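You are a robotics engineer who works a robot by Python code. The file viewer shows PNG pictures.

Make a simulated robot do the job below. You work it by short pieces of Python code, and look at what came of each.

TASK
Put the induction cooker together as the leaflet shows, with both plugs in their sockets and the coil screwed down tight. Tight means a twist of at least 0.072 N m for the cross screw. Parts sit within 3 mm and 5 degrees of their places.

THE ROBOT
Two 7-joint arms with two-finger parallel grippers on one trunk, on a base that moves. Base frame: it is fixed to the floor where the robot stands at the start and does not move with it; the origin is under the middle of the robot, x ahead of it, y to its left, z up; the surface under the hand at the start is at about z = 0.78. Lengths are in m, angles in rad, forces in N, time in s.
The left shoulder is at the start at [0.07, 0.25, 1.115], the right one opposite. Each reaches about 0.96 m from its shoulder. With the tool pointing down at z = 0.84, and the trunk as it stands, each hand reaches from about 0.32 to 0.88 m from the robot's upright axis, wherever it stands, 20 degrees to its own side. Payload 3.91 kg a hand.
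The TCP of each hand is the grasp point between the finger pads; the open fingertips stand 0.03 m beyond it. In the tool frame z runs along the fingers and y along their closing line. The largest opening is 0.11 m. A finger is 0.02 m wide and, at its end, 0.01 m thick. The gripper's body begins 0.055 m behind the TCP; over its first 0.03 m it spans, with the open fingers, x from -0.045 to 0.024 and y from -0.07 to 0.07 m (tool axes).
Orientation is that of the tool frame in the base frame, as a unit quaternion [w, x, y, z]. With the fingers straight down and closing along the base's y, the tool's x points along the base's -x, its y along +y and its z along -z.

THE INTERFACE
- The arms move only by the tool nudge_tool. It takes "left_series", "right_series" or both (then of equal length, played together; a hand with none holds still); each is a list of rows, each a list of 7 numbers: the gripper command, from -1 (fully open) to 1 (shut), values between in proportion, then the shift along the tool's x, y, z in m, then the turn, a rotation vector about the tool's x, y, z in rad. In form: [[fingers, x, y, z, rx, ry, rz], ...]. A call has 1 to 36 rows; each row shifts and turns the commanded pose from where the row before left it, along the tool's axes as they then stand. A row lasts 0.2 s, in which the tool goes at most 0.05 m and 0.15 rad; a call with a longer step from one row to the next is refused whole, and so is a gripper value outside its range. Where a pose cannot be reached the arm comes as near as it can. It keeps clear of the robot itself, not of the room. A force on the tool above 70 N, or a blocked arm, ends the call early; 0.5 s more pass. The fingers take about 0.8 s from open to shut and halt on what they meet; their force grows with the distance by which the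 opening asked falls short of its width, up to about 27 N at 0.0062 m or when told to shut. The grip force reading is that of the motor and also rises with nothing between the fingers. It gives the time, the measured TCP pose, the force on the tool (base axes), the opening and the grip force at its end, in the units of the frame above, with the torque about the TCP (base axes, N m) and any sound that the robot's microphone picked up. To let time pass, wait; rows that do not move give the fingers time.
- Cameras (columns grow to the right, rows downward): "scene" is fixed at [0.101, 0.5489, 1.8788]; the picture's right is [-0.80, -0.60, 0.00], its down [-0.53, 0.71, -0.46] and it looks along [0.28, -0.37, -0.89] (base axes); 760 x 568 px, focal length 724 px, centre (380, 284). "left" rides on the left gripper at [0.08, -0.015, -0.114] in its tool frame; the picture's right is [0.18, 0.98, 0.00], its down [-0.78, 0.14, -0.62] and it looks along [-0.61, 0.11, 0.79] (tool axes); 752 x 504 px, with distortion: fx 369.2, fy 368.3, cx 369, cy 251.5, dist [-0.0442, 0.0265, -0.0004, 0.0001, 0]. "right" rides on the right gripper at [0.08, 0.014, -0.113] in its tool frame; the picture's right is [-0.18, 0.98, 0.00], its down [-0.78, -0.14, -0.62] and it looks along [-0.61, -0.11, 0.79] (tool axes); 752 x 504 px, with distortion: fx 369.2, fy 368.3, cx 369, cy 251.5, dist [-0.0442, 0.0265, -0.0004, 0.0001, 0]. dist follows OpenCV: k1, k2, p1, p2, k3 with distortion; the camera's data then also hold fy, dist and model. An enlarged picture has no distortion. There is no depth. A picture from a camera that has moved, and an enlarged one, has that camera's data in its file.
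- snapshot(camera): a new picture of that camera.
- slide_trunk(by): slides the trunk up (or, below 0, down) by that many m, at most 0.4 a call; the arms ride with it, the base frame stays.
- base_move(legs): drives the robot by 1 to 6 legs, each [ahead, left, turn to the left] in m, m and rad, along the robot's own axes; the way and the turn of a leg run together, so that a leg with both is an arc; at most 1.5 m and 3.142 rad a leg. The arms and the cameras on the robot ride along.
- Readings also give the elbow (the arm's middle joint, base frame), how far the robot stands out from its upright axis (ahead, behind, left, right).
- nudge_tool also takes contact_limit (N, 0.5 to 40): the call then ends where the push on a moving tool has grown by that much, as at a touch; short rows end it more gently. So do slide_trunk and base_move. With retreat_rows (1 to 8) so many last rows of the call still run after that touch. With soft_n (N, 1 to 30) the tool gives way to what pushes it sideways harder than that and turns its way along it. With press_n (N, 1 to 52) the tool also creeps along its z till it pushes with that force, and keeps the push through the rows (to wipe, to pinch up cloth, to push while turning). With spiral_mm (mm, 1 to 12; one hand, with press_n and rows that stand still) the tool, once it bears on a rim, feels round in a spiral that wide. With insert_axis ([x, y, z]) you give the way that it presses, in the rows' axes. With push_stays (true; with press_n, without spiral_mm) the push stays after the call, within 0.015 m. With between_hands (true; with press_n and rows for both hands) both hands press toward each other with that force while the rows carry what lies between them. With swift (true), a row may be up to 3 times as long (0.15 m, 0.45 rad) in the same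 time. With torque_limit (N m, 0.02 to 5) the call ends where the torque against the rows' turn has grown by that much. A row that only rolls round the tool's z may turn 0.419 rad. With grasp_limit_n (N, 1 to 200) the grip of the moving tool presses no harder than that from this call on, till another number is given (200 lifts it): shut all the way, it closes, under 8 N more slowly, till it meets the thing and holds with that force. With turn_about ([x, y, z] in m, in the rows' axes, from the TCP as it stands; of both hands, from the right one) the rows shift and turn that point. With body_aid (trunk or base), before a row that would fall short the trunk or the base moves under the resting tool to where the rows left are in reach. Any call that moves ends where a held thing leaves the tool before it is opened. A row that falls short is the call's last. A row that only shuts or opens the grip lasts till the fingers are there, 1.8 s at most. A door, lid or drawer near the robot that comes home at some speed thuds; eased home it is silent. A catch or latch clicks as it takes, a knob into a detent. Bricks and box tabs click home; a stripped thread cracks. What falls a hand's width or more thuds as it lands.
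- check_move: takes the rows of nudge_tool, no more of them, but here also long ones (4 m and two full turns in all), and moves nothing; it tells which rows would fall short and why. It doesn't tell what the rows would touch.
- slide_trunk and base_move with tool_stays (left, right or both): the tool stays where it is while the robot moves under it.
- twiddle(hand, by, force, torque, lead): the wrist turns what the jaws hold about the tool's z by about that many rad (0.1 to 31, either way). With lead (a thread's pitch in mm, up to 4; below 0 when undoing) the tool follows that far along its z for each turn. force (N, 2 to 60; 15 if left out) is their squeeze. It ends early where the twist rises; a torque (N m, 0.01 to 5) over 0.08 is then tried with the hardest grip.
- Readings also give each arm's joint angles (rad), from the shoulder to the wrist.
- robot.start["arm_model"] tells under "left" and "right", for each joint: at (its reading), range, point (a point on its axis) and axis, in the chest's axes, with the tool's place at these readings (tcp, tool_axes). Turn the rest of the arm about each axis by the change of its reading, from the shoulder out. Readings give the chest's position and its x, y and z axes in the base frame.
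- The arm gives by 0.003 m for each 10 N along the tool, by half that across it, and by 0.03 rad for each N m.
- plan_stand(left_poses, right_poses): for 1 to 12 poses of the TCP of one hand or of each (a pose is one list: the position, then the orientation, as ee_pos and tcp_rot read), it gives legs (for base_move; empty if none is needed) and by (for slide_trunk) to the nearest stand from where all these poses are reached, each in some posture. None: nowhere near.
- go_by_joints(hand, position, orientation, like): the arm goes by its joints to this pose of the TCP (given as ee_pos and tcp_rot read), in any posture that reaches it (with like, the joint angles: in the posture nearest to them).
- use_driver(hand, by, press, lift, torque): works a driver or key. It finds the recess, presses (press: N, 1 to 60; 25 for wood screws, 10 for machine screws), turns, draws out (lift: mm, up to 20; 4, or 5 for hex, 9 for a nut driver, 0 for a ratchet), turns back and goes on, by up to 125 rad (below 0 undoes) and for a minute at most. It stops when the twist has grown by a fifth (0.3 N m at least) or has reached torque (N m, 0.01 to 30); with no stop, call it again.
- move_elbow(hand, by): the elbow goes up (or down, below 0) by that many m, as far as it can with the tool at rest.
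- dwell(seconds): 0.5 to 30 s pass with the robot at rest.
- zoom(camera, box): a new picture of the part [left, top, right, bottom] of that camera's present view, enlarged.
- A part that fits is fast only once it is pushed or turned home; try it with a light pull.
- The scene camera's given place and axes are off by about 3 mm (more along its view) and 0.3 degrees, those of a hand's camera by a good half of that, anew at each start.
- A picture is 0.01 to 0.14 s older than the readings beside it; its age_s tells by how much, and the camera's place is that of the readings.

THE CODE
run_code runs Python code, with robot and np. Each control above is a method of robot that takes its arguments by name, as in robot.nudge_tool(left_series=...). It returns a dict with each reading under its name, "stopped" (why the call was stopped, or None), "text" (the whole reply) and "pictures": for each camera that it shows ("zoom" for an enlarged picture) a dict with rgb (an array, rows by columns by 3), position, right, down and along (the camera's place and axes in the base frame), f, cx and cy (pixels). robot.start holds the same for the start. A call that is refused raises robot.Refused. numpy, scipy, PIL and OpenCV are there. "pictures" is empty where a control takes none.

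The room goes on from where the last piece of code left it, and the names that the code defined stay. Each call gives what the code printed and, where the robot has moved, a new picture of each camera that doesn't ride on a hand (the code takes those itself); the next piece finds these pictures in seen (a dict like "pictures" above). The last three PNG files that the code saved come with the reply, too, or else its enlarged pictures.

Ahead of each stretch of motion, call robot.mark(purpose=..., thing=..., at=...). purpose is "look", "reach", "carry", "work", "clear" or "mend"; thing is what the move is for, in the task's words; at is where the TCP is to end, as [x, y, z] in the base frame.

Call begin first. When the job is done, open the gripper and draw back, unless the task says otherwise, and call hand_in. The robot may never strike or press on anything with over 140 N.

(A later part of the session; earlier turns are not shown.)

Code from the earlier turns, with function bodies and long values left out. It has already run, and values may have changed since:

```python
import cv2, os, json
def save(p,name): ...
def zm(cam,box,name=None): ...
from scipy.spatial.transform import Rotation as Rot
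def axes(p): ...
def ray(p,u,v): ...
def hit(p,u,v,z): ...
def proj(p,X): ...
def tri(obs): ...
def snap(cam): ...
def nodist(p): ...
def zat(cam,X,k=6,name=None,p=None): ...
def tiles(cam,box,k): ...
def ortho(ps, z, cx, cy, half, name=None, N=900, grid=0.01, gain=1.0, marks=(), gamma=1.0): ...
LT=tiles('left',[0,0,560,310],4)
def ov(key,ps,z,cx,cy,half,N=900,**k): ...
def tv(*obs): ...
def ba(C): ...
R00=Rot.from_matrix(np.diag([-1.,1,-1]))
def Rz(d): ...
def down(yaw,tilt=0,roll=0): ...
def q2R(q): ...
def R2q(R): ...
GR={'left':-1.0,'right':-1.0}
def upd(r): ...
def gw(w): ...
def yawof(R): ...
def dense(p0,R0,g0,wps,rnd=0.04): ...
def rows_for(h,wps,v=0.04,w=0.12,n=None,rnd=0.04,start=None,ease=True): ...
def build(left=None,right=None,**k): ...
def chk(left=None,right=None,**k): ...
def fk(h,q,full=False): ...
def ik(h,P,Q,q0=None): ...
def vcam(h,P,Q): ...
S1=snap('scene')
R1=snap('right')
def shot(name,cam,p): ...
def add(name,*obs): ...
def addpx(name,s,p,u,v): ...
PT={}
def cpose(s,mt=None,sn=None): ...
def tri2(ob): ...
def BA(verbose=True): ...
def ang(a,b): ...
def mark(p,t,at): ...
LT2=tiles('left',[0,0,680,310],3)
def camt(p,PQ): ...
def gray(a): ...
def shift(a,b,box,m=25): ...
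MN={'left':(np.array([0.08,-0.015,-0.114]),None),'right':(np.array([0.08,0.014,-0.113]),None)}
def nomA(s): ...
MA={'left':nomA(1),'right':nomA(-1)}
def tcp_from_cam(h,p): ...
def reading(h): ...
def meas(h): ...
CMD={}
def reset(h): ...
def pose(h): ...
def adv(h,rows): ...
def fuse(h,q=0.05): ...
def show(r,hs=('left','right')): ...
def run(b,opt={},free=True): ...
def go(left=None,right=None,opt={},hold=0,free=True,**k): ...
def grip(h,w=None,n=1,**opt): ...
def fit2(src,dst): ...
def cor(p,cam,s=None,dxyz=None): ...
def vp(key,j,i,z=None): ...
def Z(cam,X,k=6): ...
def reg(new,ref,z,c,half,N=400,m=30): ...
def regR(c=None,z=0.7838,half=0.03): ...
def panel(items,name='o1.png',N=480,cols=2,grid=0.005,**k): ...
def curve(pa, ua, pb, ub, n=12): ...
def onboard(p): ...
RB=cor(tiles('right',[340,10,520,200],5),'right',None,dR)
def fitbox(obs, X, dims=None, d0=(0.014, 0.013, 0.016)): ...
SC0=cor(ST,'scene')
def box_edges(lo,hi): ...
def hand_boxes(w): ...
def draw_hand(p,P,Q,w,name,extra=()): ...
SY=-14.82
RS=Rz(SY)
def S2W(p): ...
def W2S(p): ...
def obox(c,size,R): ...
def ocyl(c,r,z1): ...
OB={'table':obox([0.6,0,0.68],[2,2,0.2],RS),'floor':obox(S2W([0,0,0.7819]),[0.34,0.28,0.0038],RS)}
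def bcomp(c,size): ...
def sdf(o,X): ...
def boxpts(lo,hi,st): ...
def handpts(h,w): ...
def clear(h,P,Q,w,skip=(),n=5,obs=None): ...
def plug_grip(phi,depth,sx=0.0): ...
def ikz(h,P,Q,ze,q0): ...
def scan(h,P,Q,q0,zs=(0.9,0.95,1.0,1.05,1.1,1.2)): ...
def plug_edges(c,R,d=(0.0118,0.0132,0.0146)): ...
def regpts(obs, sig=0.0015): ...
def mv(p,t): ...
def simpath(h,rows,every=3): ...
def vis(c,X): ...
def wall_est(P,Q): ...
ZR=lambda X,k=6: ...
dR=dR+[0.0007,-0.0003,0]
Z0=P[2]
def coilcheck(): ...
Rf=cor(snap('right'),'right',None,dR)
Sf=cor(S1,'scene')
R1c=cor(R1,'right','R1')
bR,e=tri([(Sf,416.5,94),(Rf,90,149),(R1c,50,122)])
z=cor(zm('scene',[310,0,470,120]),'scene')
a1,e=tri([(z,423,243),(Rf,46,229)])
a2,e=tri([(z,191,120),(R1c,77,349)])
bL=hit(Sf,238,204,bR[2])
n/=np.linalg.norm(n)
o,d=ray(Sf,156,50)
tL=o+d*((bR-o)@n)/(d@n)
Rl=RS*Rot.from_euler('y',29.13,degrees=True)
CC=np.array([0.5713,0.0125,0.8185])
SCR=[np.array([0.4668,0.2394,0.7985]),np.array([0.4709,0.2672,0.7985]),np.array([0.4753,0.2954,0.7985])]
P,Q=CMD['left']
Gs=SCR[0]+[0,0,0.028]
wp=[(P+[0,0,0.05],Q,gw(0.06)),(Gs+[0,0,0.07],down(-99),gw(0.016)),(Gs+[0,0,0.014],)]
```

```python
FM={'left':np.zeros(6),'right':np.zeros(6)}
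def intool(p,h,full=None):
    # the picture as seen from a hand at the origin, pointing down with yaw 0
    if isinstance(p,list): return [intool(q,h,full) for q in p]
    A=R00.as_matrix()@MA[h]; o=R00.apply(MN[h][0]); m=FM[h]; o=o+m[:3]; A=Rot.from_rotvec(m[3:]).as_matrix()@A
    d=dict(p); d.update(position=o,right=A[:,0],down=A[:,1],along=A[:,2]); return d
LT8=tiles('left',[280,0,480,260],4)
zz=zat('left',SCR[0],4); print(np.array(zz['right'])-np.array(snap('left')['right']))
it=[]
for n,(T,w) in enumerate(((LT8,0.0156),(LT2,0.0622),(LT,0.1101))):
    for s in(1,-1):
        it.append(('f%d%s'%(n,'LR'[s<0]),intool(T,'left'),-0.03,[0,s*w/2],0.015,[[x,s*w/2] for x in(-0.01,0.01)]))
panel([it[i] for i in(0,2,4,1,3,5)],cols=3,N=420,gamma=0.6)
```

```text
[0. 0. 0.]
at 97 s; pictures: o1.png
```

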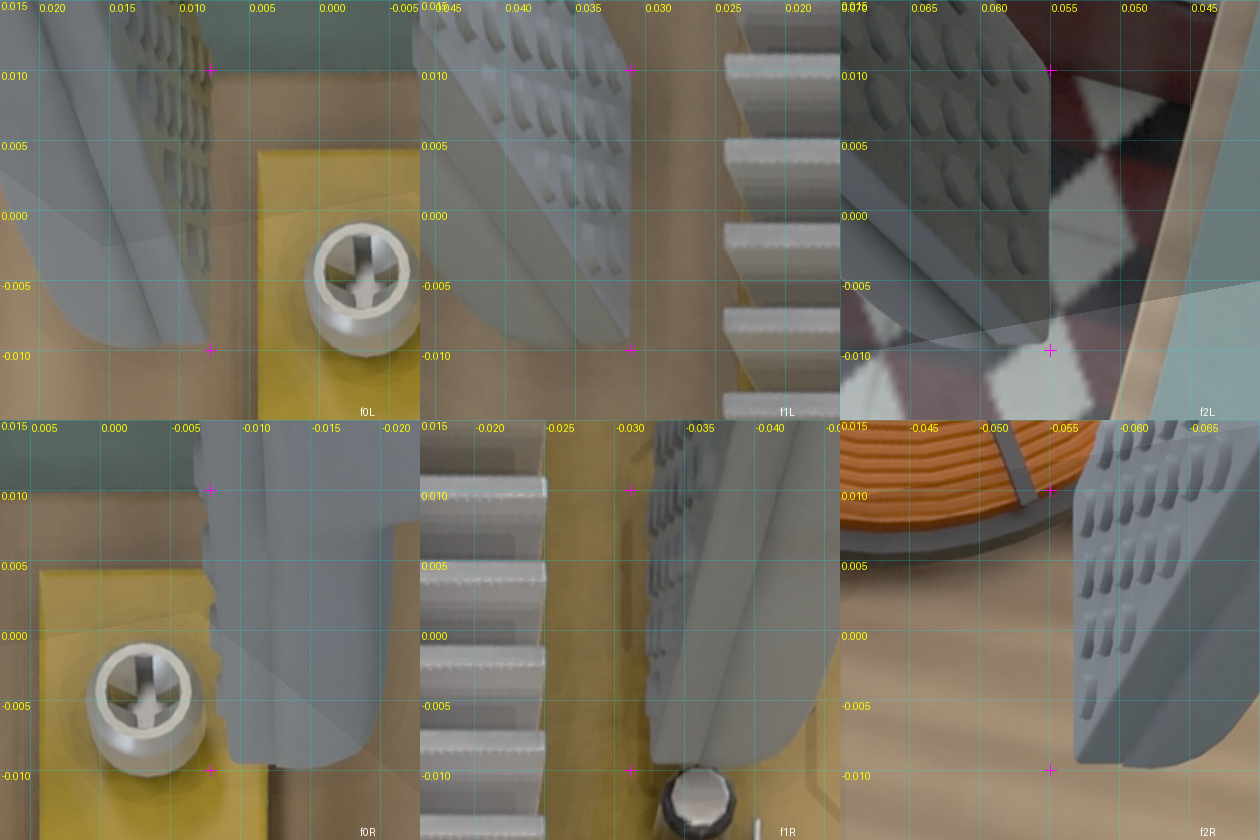

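```python
FM['left'][:3]=[0.00015,0.0007,-0.00045]
T8=intool(LT8,'left'); zt=-0.042
panel([('t1',T8,zt,[0,0],0.008,[[0,0]]),('t2',T8,zt,[-0.0283,0],0.008,[[-0.0283,0]]),('t3',T8,zt,[-0.0566,0],0.008,[[-0.0566,0]])]+[('u%d'%i,SC0,0.7985,SCR[i],0.008,[SCR[i]]) for i in range(3)],cols=3,N=400)
```

```text
at 97 s; pictures: o1.png
```

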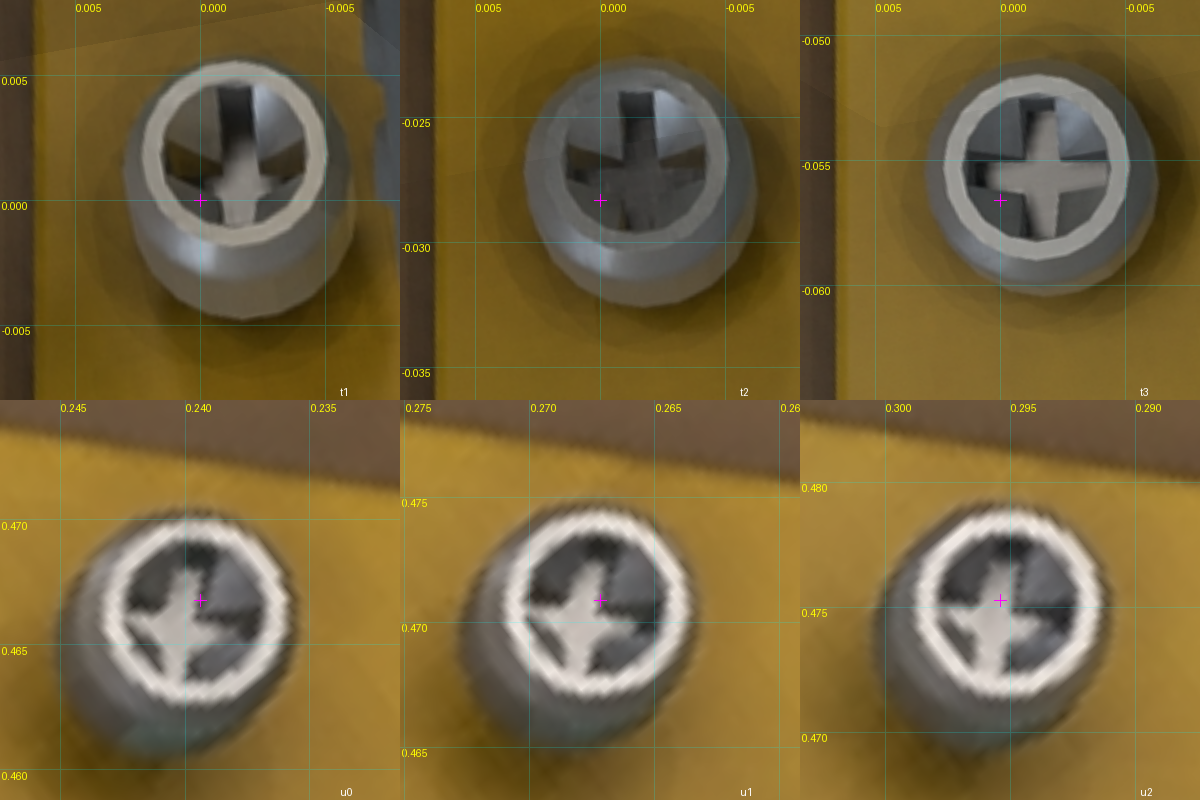

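```python
ZOFF=0.0018
P,Q=CMD['left']; Gs=P+Q.apply([-0.0007,-0.0015,0.0134]); print(Gs)
r=go(left=[(Gs,Q,gw(0.014))],v=0.006)
def toolview(h,items,k=4,name='o1.png',N=400,cols=3,half=0.008,**kw):
    full=intool(snap(h),h); it=[]
    for n,X in enumerate(items):
        z=intool(zat(h,X,k,None,full),h); it.append(('t%d'%n,z,X[2],X,half,[X]))
    panel(it,name=name,cols=cols,N=N,**kw)
zt=-0.0266; toolview('left',[np.array([-0.0281*i,0,zt]) for i in range(3)])
```

```text
[0.4651 0.2389 0.827 ]
t 98.7 stopped: None
left read [0.4649 0.2398 0.8257] cmd [0.4652 0.2394 0.8265] yaw -99.17/-99.07 z [ 0.0052 -0.0061 -1.    ] F [-0.4, 0.0, 0.6] T [0.03, 0.0, 0.0] w 0.0145 g 0.0 elb [0.2991, 0.5737, 1.0558]
left joints allow a turn about the tool's z of: [2.443, -3.665]
at 99 s; pictures: scene, o1.png
```

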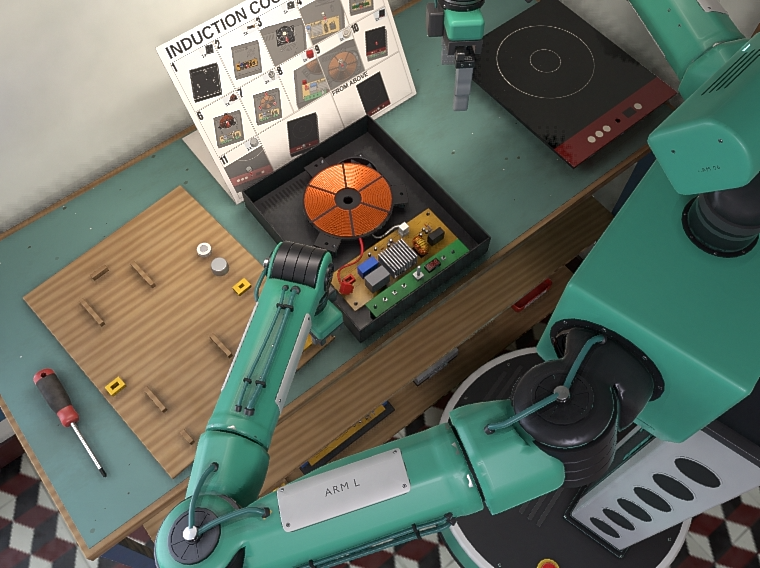

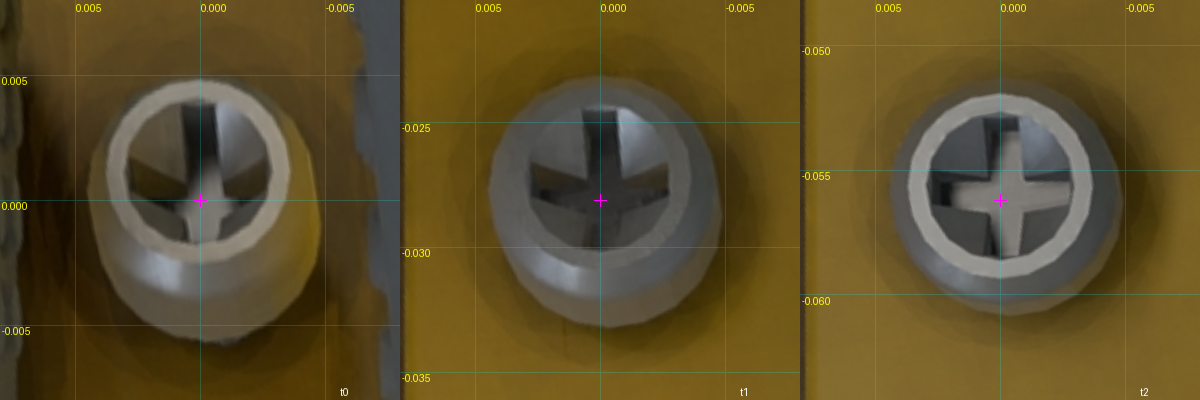

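```python
P,Q=CMD['left']
r=run({'left_series':[[gw(0.0145),-0.0003,0,-0.0016,0,0,0],[gw(0.0145),0,0,0,0,0,0],[1,0,0,0,0,0,0]]},dict(grasp_limit_n=15),free=False)
zt=-0.0268; toolview('left',[np.array([-0.0281*i,0,zt]) for i in range(3)])
```

```text
t 99.7 stopped: None
left read [0.4648 0.2382 0.8284] cmd [0.4651 0.2391 0.8281] yaw -99.17/-99.07 z [ 0.0039 -0.0046 -1.    ] F [0.5, 0.0, 0.6] T [0.0, -0.01, -0.01] w 0.0082 g 16.3 elb [0.297, 0.5692, 1.0539]
left joints allow a turn about the tool's z of: [2.443, -3.665]|left_mean force: [-0.2, 0.19, 0.14]|right_mean force: [-0.13, 0.05, 0.03]
at 100 s; pictures: scene, o1.png
```

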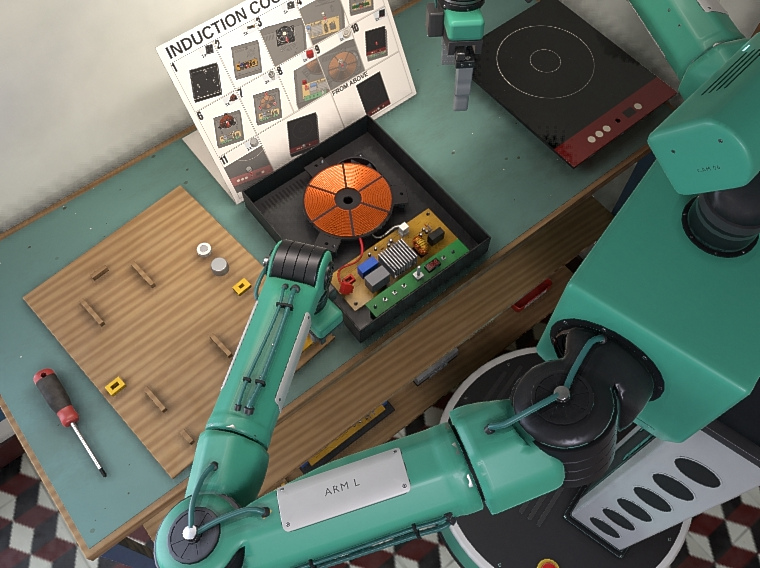

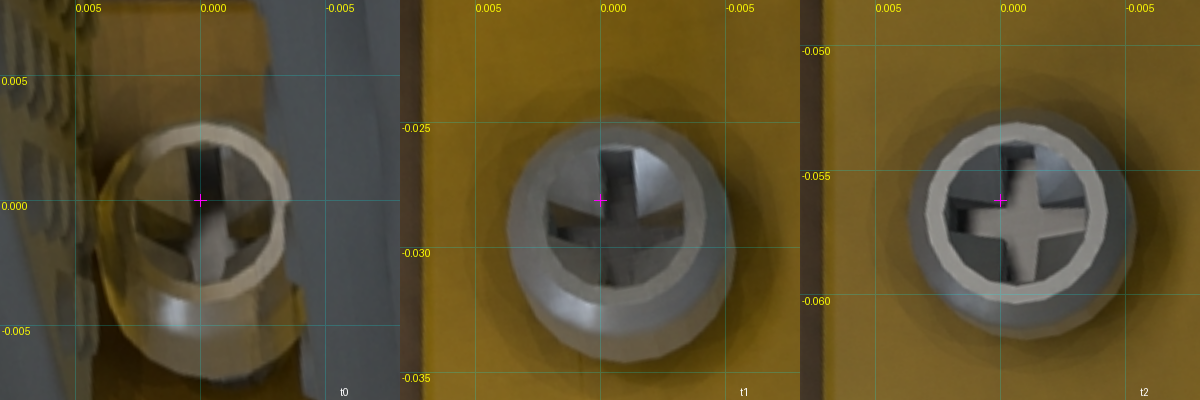

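```python
dR,q=reg(Z('right',[0.44,-0.035,0.79],5),RB,0.7902,[0.447,-0.045],0.018); print(dR,q); dR=dR+[0.0007,-0.0003,0]
coilcheck(); os.replace('o1.png','o2.png')
SCoil=cor(tiles('scene',[295,145,415,265],6),'scene'); RCoil=cor(tiles('right',[290,120,460,280],6),'right',None,dR)
HOLE={k:np.r_[PT[k][:2]+[0.0002,0],0.8185] for k in('postF','postL','postR')}
P,Q=CMD['left']; Qs=down(-102); hv=HOLE['postF']+[0,0,0.003+0.040+ZOFF]-Qs.apply([0.00045,0,0]); mark('carry','screw',hv+[0,0,-0.008])
r=go(left=[(P+[0,0,0.065],Q),(hv+[0,0,0.028],Qs),(hv,Qs)],rnd=0.025)
zat('left',HOLE['postF'],5,'z1.png'); zat('right',HOLE['postF']+[0,0,0.008],10,'z2.png')
```

```text
[-0.0006  0.0011  0.    ] 0.93
t 103.3 stopped: None
left read [ 0.664  -0.0125  0.8621] cmd [ 0.6638 -0.0122  0.8623] yaw -101.61/-101.81 z [-0.0031 -0.0025 -1.    ] F [-0.2, -0.2, -0.1] T [0.0, 0.01, -0.02] w 0.008 g 15.7 elb [0.4652, 0.3049, 1.0567]
left joints allow a turn about the tool's z of: [2.269, -3.84]
at 103 s; pictures: scene, o2.png, z1.png, z2.png
```

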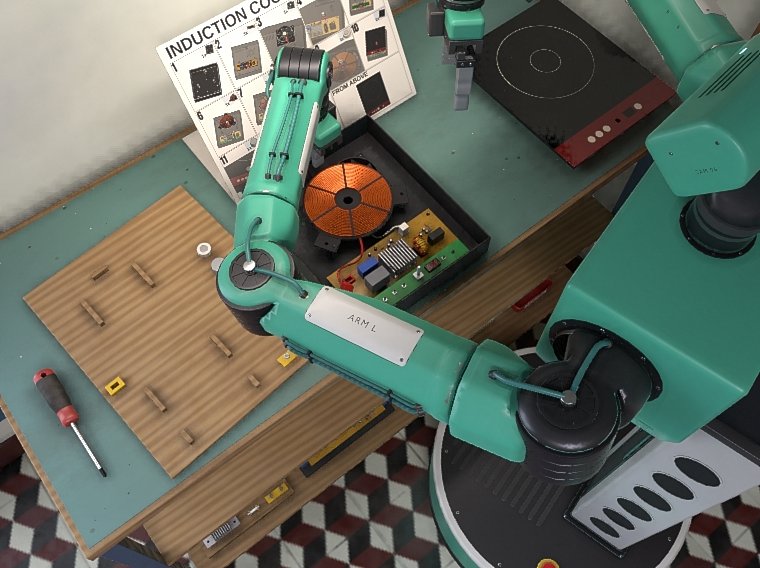

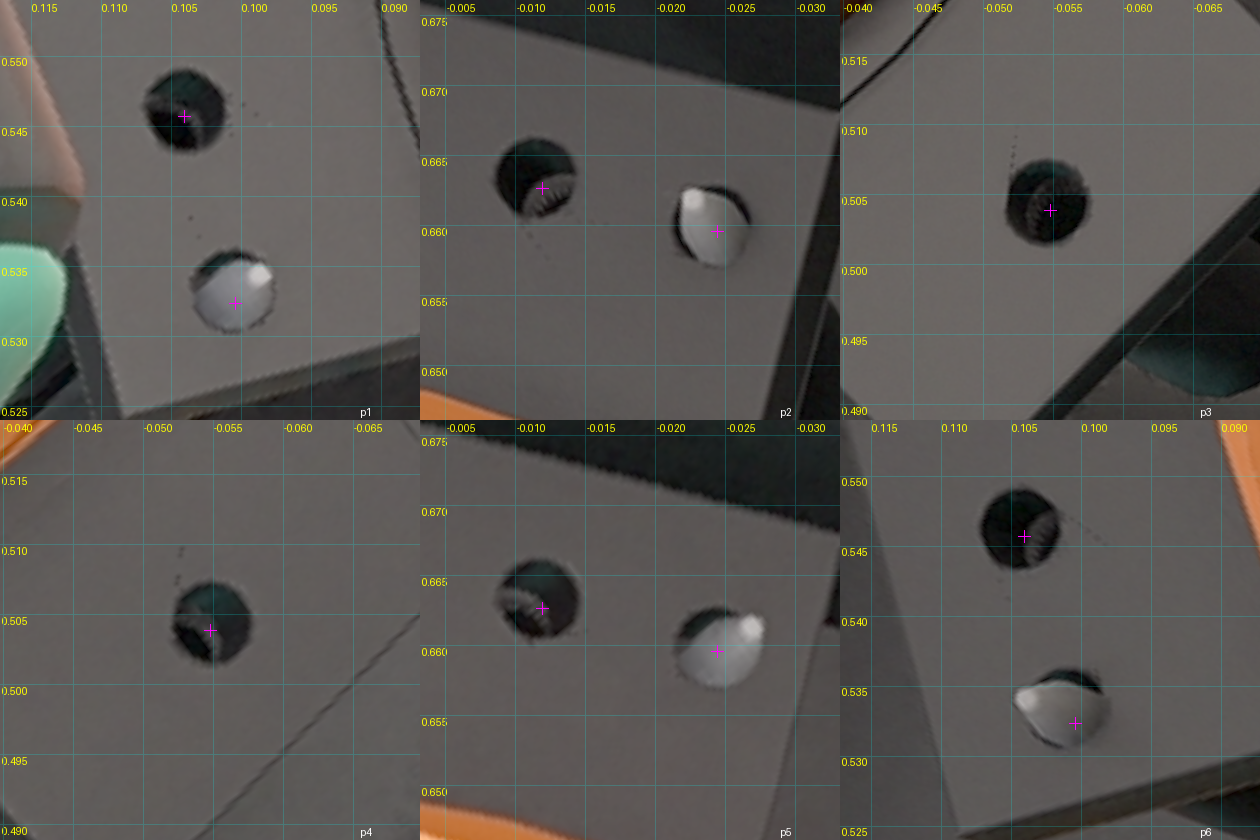

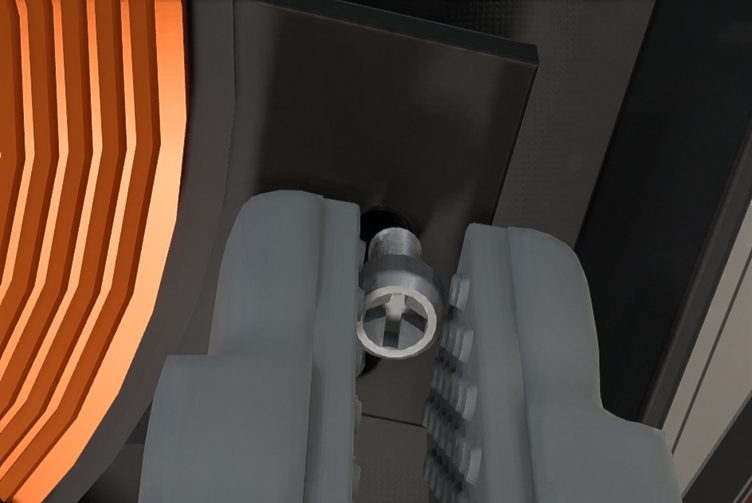

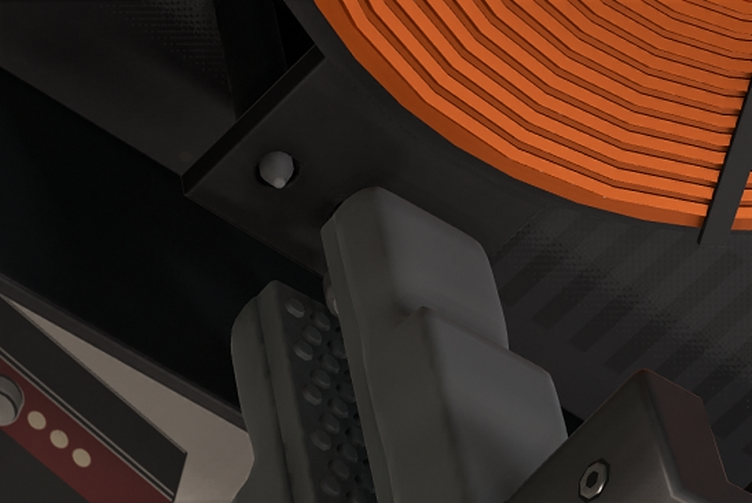

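```python
def W2T(h,X):
    P,Q=CMD[h]; return R00.apply(Q.inv().apply(np.array(X)+[0,0,ZOFF]-P))
CC=np.mean([PT[k]+[0.0006,0.0001,0] for k in('postF','postL','postR')],0); CC[2]=0.8185
hT=W2T('left',HOLE['postF']+[0.0004,0.0001,0]); cT_=W2T('left',CC); print(hT,cT_,np.linalg.norm(hT-cT_))
toolview('left',[hT,cT_,np.array([0,0,-0.039])],half=0.012,gamma=0.6)
```

```text
[-0.0003 -0.0005 -0.042 ] [-0.0053 -0.0955 -0.0421] 0.09508776546456012
at 103 s; pictures: o1.png
```

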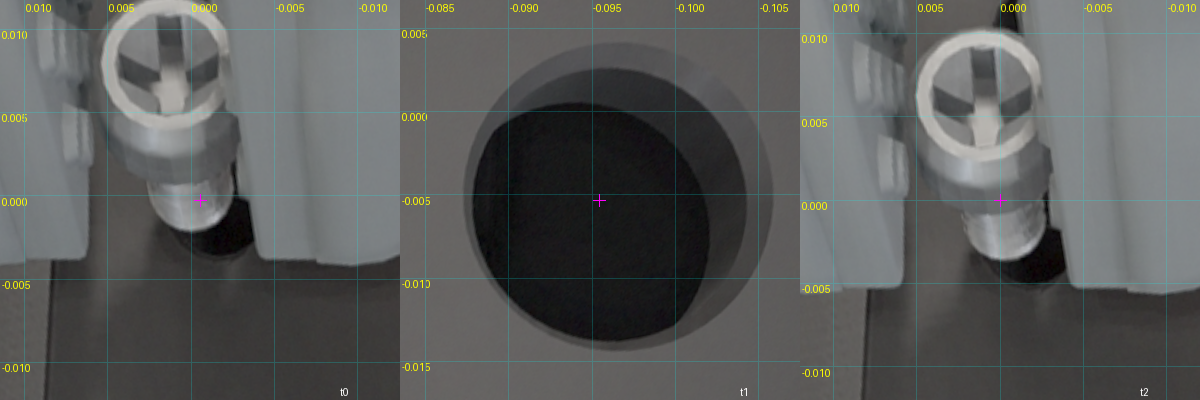

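```python
P,Q=CMD['left']; P1=P+Q.apply([0.00035,-0.00175,0]); Z0=P[2]
r=go(left=[(P1,Q)],n=1,free=False)
toolview('left',[np.array([-0.0005,0,-0.042])],half=0.012,gamma=0.6,name='o2.png',cols=1)
r=go(left=[(P1+[0,0,-0.0095],Q)],v=0.0015,ease=False,opt=dict(contact_limit=3)); print('sunk',Z0-CMD['left'][0][2])
toolview('left',[np.array([-0.0005,0,-0.0355]),np.array([-0.0048,-0.095,-0.0355])],half=0.012,gamma=0.6,cols=2); zat('right',HOLE['postF']+[0,0,0.008],10,'z2.png')
```

```text
t 103.8 stopped: None
left read [ 0.6604 -0.0108  0.8631] cmd [ 0.6621 -0.0115  0.8623] yaw -101.61/-101.81 z [-0.0003 -0.0028 -1.    ] F [0.5, -0.6, -0.2] T [-0.01, 0.05, 0.0] w 0.008 g 16.1 elb [0.4629, 0.307, 1.0558]
left joints allow a turn about the tool's z of: [2.269, -3.84]
t 105.8 stopped: stopped in row 7 (left hand): the force on the tool changed by as much as was asked; the commanded pose now lies on the row's line, as far along as the tool got
left read [ 0.6602 -0.0122  0.8565] cmd [ 0.6616 -0.0117  0.8558] yaw -101.61/-101.63 z [-0.0031 -0.0025 -1.    ] F [0.3, 0.1, 0.1] T [-0.02, 0.0, 0.02] w 0.008 g 16.3 elb [0.4624, 0.3063, 1.0552]
left joints allow a turn about the tool's z of: [2.269, -4.014]|stopped in row 7 (left hand): the force on the tool changed by as much as was asked; the commanded pose now lies on the row's line, as far along as the tool got
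sunk 0.00648070616104468
at 106 s; pictures: scene, o2.png, o1.png, z2.png
```

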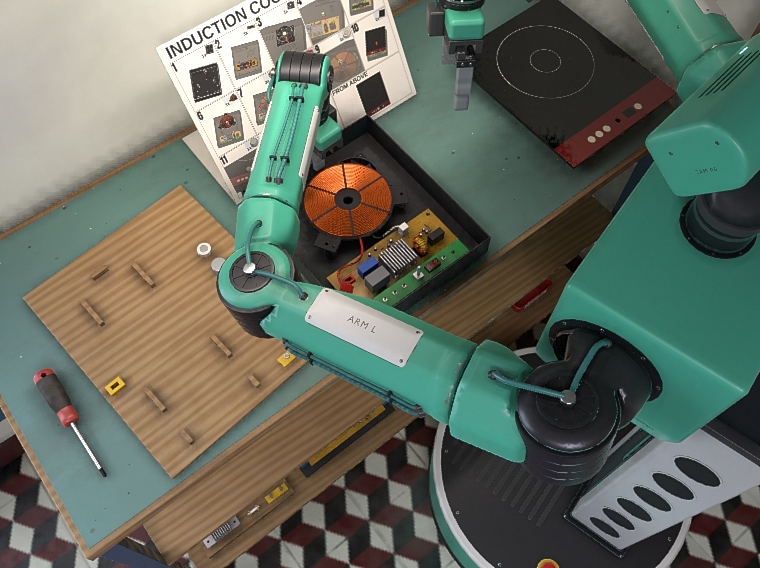

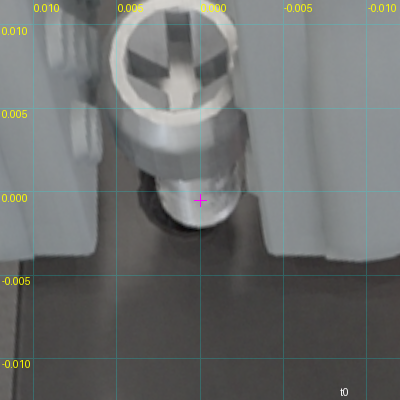

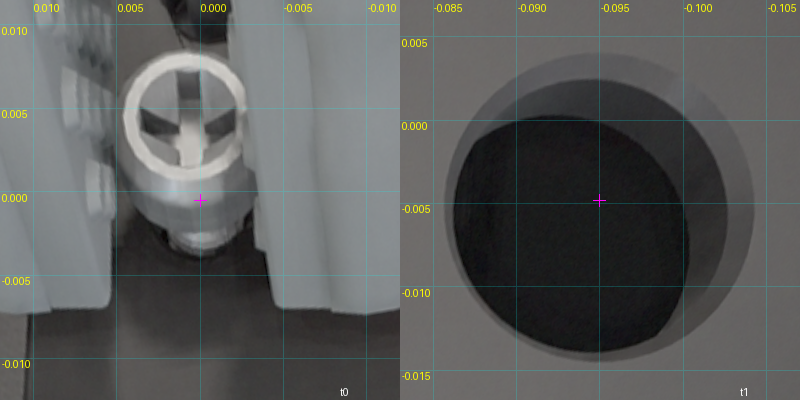

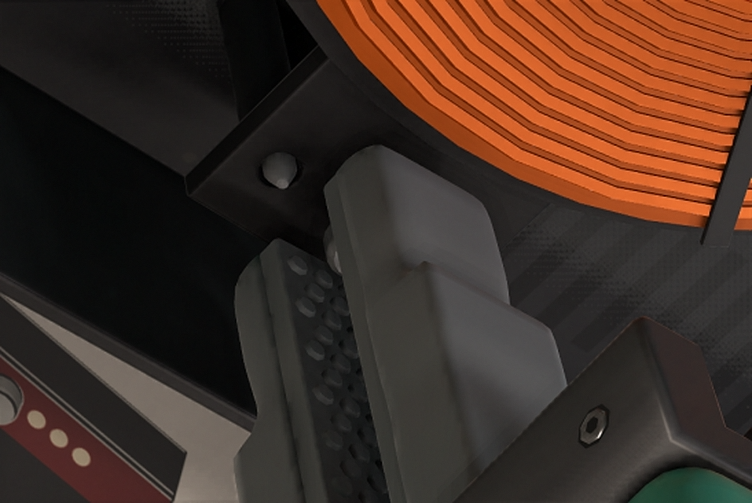

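```python
P,Q=CMD['left']; mark('work','screw',P)
r=upd(robot.twiddle(hand='left',by=5.0,force=12,lead=0.8)); reset('left'); GR['left']=gw(r['left_width']); show(r,['left']); print(r['text'])
toolview('left',[np.array([-0.0005,0,-0.0268])],half=0.012,gamma=0.6,cols=1); zat('right',HOLE['postF']+[0,0,0.008],10,'z2.png'); save(snap('left'),'l.png')
```

```text
t 121.9 stopped: None
left read [ 0.6618 -0.0124  0.8561] cmd [ 0.6611 -0.0113  0.8561] yaw 152.12/152.12 z [-0.0049  0.0053 -1.    ] F [0.3, 0.5, -0.6] T [0.0, 0.0, 0.0] w 0.0152 g 0.0 elb [0.4564, 0.2938, 1.0198]
fingers rolled: 4.992|strokes: 3|left_mean force: [0.25, 0.29, 0.02]|right_mean force: [0.01, 0.2, 0.12]
t: 121.9
left_ee_pos: [0.6618, -0.0124, 0.8561]
left_tcp_rot: [-0.002, 0.971, -0.241, -0.003]
left_force: [0.3, 0.5, -0.6]
left_mean force: [0.25, 0.29, 0.02]
left_torque: [0.0, 0.0, 0.0]
left_width: 0.0152
left_gripper_force: 0.0
left_joint angles: [1.312, 0.168, -1.34, 1.255, 1.267, -1.669, -2.585]
left_elbow: [0.4564, 0.2938, 1.0198]
right_ee_pos: [0.4726, -0.1339, 1.0832]
right_tcp_rot: [-0.033, -0.356, 0.927, 0.115]
right_force: [0.0, 0.4, -0.1]
right_mean force: [0.01, 0.2, 0.12]
right_torque: [-0.02, -0.04, -0.02]
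right_width: 0.11
right_gripper_force: 0.2
right_joint angles: [1.545, 0.688, -1.11, 1.979, -1.215, 1.829, -2.491]
right_elbow: [0.3913, -0.4908, 1.1198]
trunk travel left (down, up): [-0.552, 0.388]
robot x, y, heading: [0.0026, 0.001, 0.0]
stands out: [0.765, 0.29, 0.376, 0.572]
chest position: [0.0048, -0.0012, 1.1164]
chest axes: [[1.0, 0.0, -0.0044], [0.0, 1.0, 0.0008], [0.0044, -0.0008, 1.0]]
stops so far: 1
fingers rolled: 4.992
strokes: 3
at 122 s; pictures: scene, o1.png, z2.png, l.png
```

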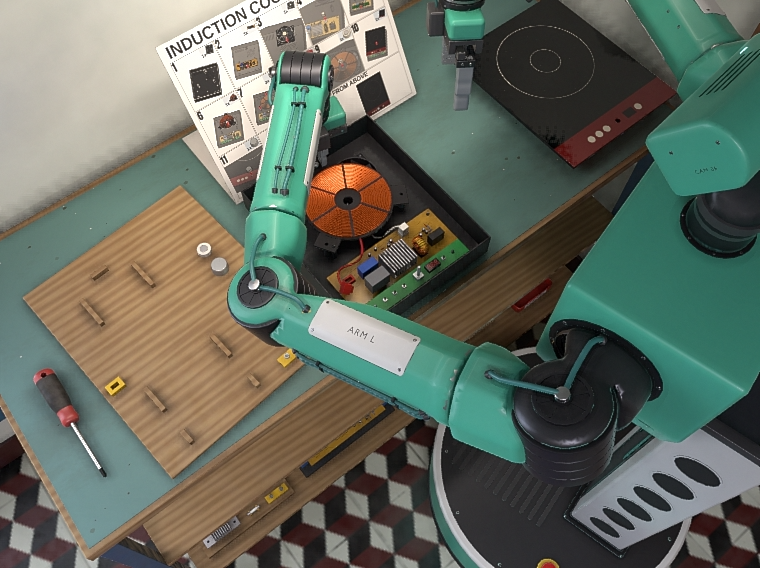

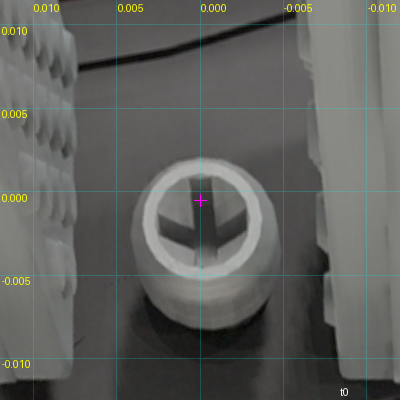

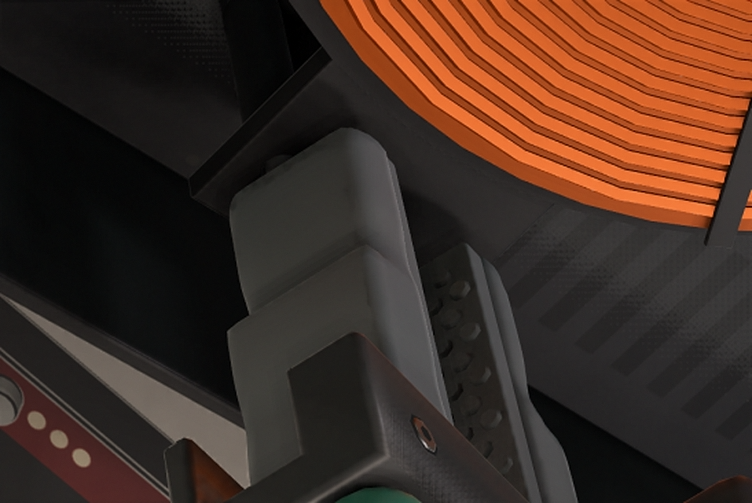

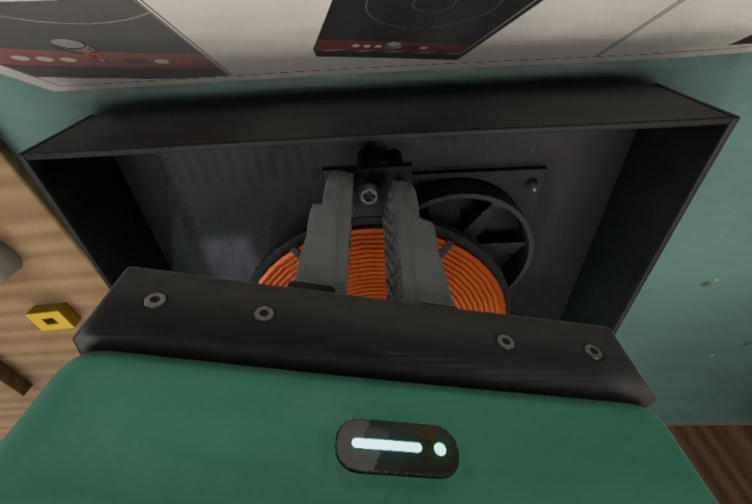

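```python
P,Q=CMD['left']; mark('clear','screw',P+[0,0,0.04])
Gs=SCR[1]+[-0.0013,-0.0002,0.0268+ZOFF]; mark('reach','screw',Gs)
wp=[(P+[0,0,0.04],Q,gw(0.015)),(Gs+[0,0,0.068],down(-101)),(Gs+[0,0,0.009],down(-99))]
c=chk(left=wp,rnd=0.025,w=0.14)
r=go(left=wp,rnd=0.025,w=0.14)
T9=intool(tiles('left',[280,0,480,290],4),'left')
zt=-0.0358; zh=zt-0.008
panel([('t1',T9,zt,[0,0],0.008,[[0,0]]),('t2',T9,zt,[-0.0281,0],0.008,[[-0.0281,0]]),('t3',T9,zh,[0.032,0],0.012,[[0.0281,0]]),('t4',T9,zh,[-0.04,0],0.012,[]),('t5',T8,-0.0475,[0.004,0],0.012,[]),('t6',T8,-0.0475,[-0.068,0],0.012,[])],cols=3,N=400)
```

```text
rows 18
every row is in reach
t 126.7 stopped: None
left read [0.4706 0.2658 0.8353] cmd [0.4711 0.2667 0.835 ] yaw -99.08/-99.02 z [ 0.0067 -0.0048 -1.    ] F [-0.4, -0.4, 0.6] T [-0.02, -0.01, 0.03] w 0.0152 g 0.0 elb [0.2703, 0.5758, 1.0032]
left joints allow a turn about the tool's z of: [2.269, -3.84]
at 127 s; pictures: scene, o1.png
```

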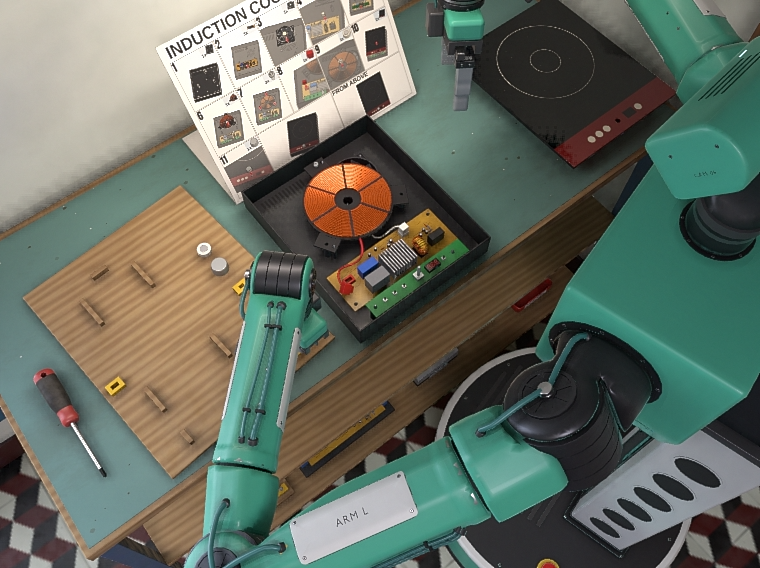

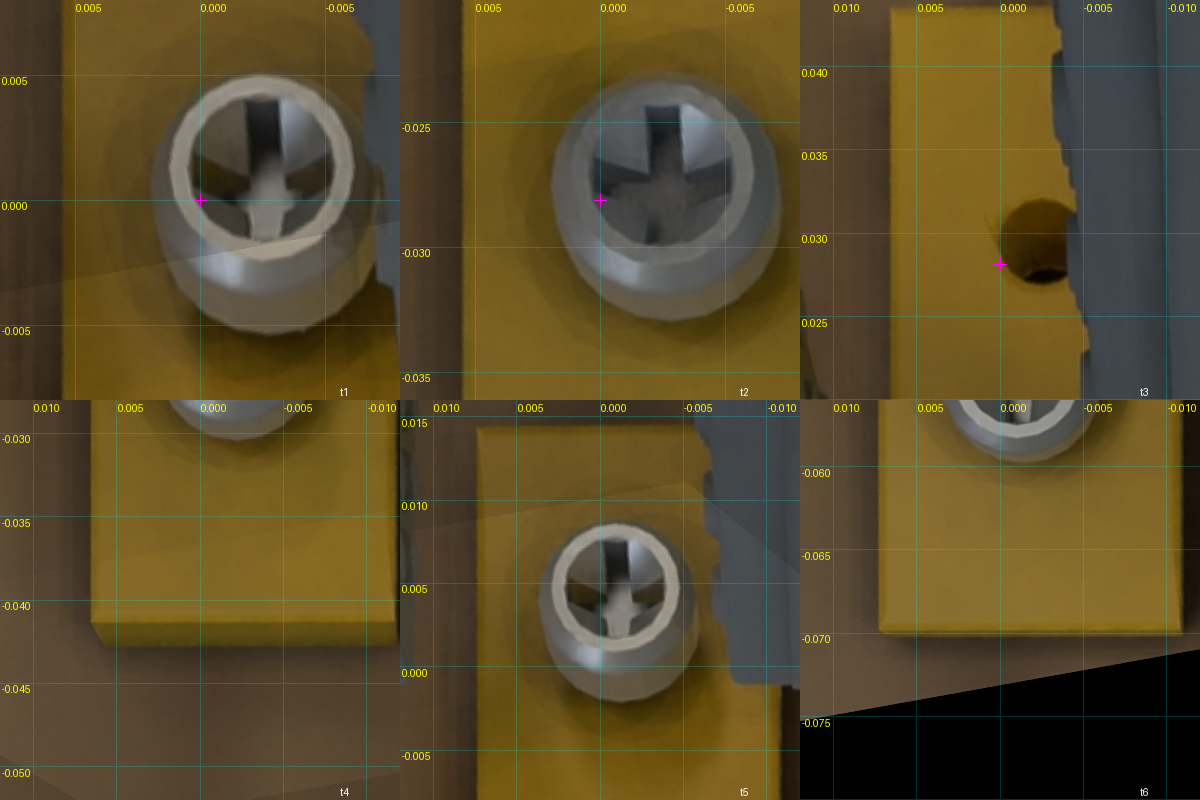

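```python
P,Q=CMD['left']; g=gw(0.015)
r=run({'left_series':[[g,-0.0004,-0.0018,0.002,0,0,0],[g,-0.0002,-0.0006,0.0035,0,0,0],[g,0,0,0.0022,0,0,0],[g,0,0,0,0,0,0],[1,0,0,0,0,0,0]]},free=False)
T9=intool(tiles('left',[280,0,480,290],4),'left'); zt=-0.0268; zh=zt-0.008
panel([('t1',T9,zt,[0,0],0.008,[[0,0]]),('t2',T9,zt,[-0.0281,0],0.008,[[-0.0281,0]]),('t4',T9,zh,[-0.04,0],0.012,[])],cols=3,N=400)
```

```text
t 128.6 stopped: None
left read [0.4683 0.2658 0.8271] cmd [0.4686 0.2665 0.8273] yaw -99.08/-99.02 z [-0.0013  0.0015 -1.    ] F [0.7, 0.5, 0.8] T [-0.01, 0.04, 0.01] w 0.008 g 20.0 elb [0.2671, 0.5793, 1.0044]
left joints allow a turn about the tool's z of: [2.269, -3.84]|left_mean force: [0.9, -0.13, 0.14]|right_mean force: [0.12, 0.13, -0.21]
at 129 s; pictures: scene, o1.png
```

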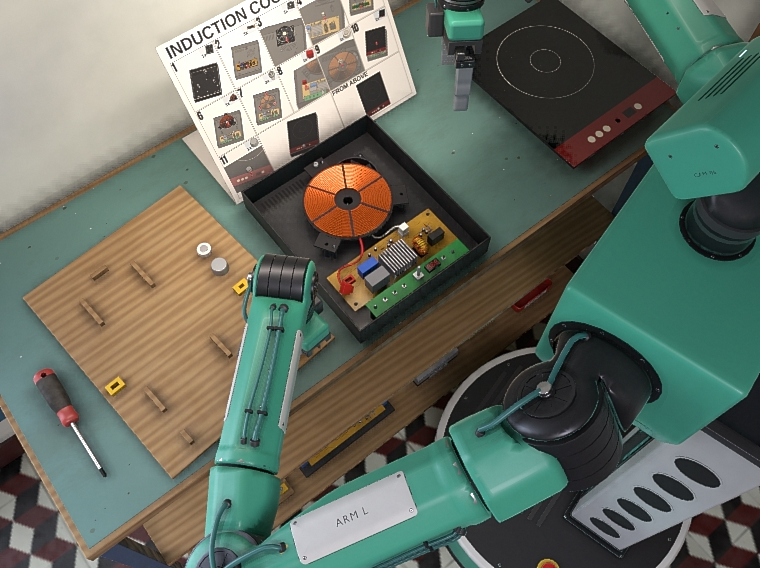

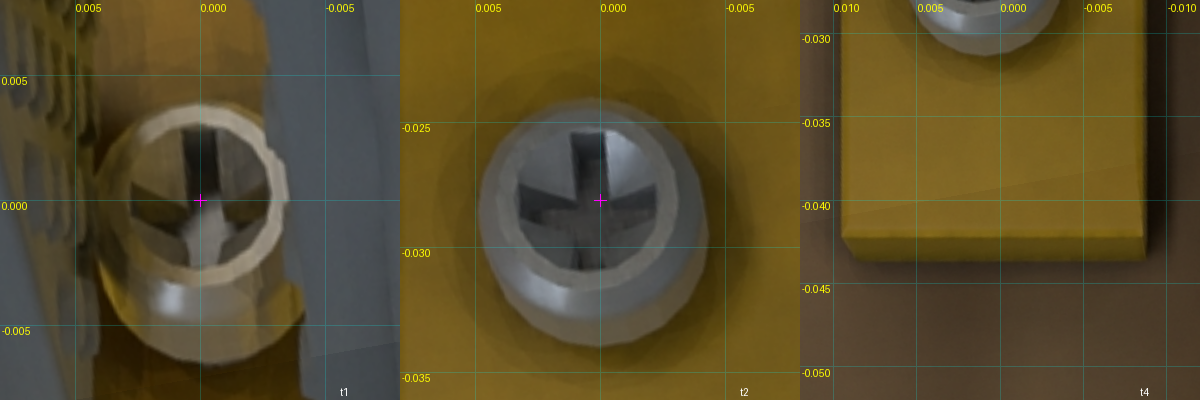

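```python
def carry_screw(k,yaw=-102):
    P,Q=CMD['left']; Qs=down(yaw); hv=HOLE[k]+[0,0,0.0025+0.0405+ZOFF]+Qs.apply([0,-0.0015,0]); mark('carry','screw',hv+[0,0,-0.0075])
    wp=[(P+[0,0,0.068],Q),(hv+[0,0,0.032],Qs),(hv,Qs)]
    c=chk(left=wp,rnd=0.025)
    if 'every row' not in c['text']: return
    r=go(left=wp,rnd=0.025)
    hT=W2T('left',HOLE[k]+[0.0004,0.0001,0]); cT_=W2T('left',CC); print(hT,cT_,np.linalg.norm(hT-cT_))
    toolview('left',[hT,cT_],half=0.012,gamma=0.6,cols=2,N=480); save(snap('left'),'l.png'); zat('right',HOLE[k]+[0,0,0.008],10,'z2.png')
carry_screw('postR')
```

```text
rows 12
every row is in reach
t 132.0 stopped: None
left read [ 0.5029 -0.0543  0.8638] cmd [ 0.5028 -0.0542  0.8633] yaw -101.77/-101.85 z [ 0.  0. -1.] F [0.0, 0.0, 0.5] T [-0.02, -0.01, 0.01] w 0.008 g 19.9 elb [0.4524, 0.311, 1.0134]
left joints allow a turn about the tool's z of: [2.618, -3.316]
[ 0.0002  0.0018 -0.043 ] [-0.0793  0.0534 -0.043 ] 0.09480050611414026
at 132 s; pictures: scene, o1.png, l.png, z2.png
```

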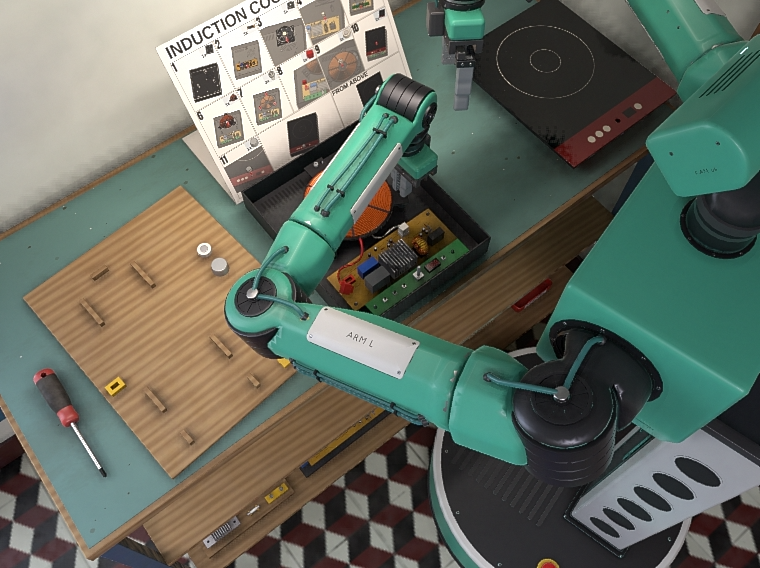

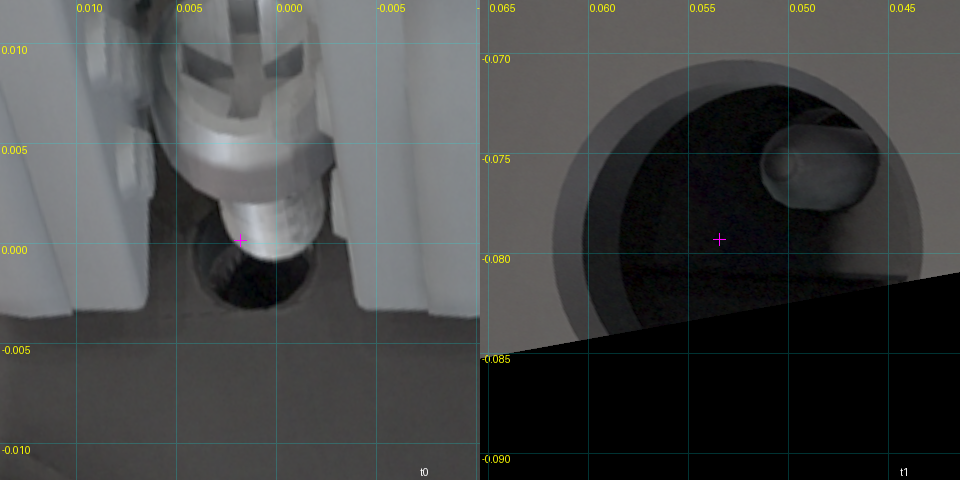

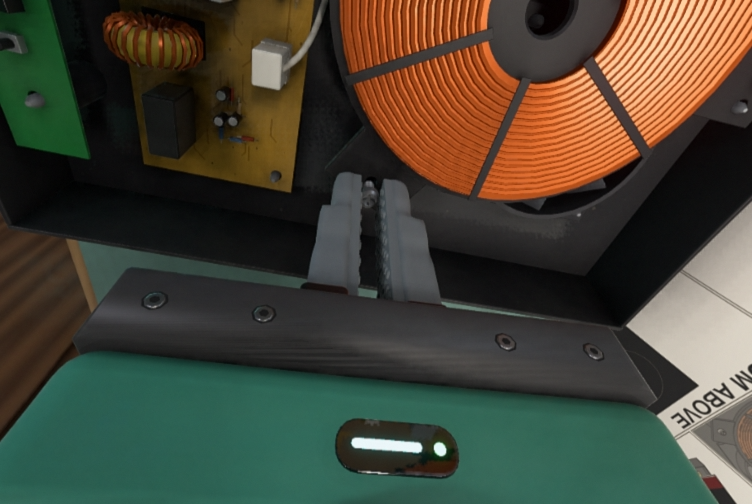

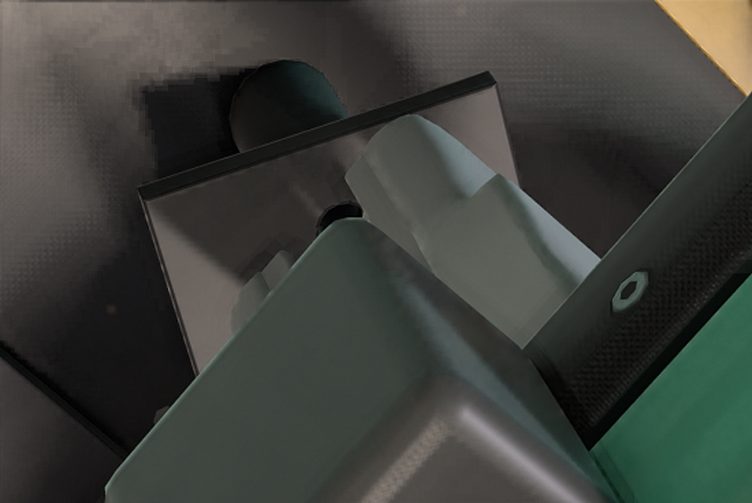

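```python
def set_screw(dx,dy,depth):
    P,Q=CMD['left']; Z0=P[2]; n=int(np.ceil((depth+0.002)/0.0015))
    rows=[[1,dx,dy,0.0007,0,0,0]]+[[1,0,0,0.0015,0,0,0]]*n
    r=run({'left_series':rows},dict(contact_limit=3)); print('sunk',Z0-CMD['left'][0][2],'expected',depth)
    toolview('left',[np.array([0,0,-0.0355])],half=0.012,gamma=0.6,cols=1)
set_screw(0.00015,0.0008,0.008)
```

```text
t 134.3 stopped: stopped in row 8 (left hand): the force on the tool changed by as much as was asked; the commanded pose now lies on the row's line, as far along as the tool got
left read [ 0.5026 -0.0552  0.8515] cmd [ 0.5027 -0.0547  0.8521] yaw -101.77/-101.76 z [-0.0003 -0.0028 -1.    ] F [2.1, -3.3, -0.3] T [-0.09, -0.04, 0.04] w 0.008 g 20.0 elb [0.4527, 0.3154, 1.0062]
left joints allow a turn about the tool's z of: [2.618, -3.316]|stopped in row 8 (left hand): the force on the tool changed by as much as was asked; the commanded pose now lies on the row's line, as far along as the tool got
sunk 0.01114706894850781 expected 0.008
at 134 s; pictures: scene, o1.png
```

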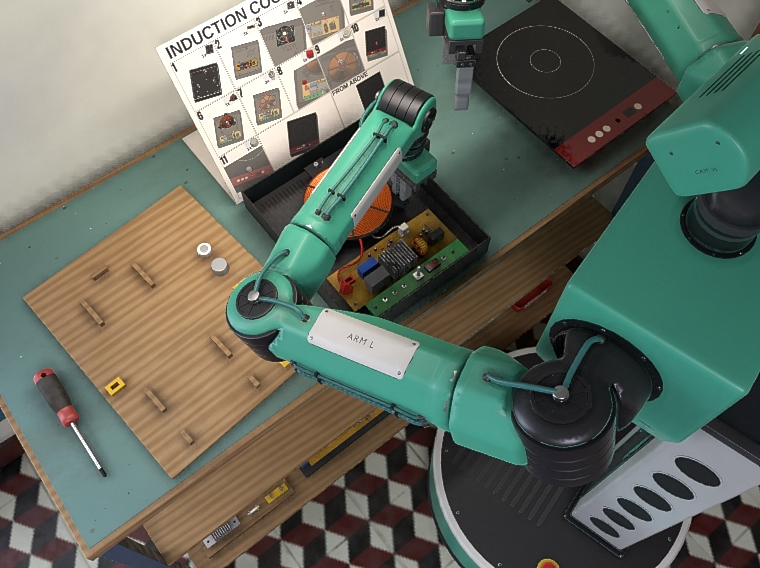

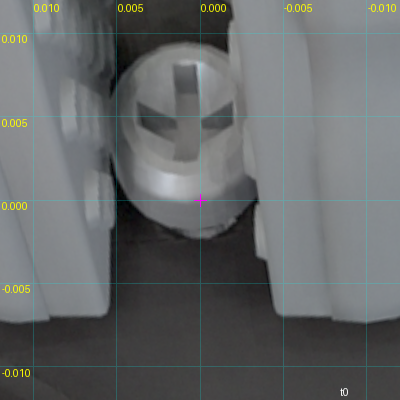

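```python
TT=intool(tiles('left',[280,0,752,260],4),'left')
def coilpt(r,a,z): return np.r_[(CC+Rz(SY+a).apply([r,0,0]))[:2],z]
spk=[coilpt(0.0775,a,0.8241) for a in(-150,-90,-30)]; spi=[coilpt(0.0225,a,0.8241) for a in(-150,-90,-30)]
panel([('h%d'%i,TT,W2T('left',X)[2],W2T('left',X),0.008,[W2T('left',X)]) for i,X in enumerate(spk)]+[('g%d'%i,SCoil,X[2],X,0.008,[X]) for i,X in enumerate(spk)],cols=3,N=400,gamma=0.7)
print([W2T('left',X) for X in spk])
```

```text
[array([-0.0448, -0.0156, -0.0262]), array([-0.0025,  0.0493, -0.0263]), array([-0.0376,  0.1184, -0.0262])]
at 134 s; pictures: o1.png
```

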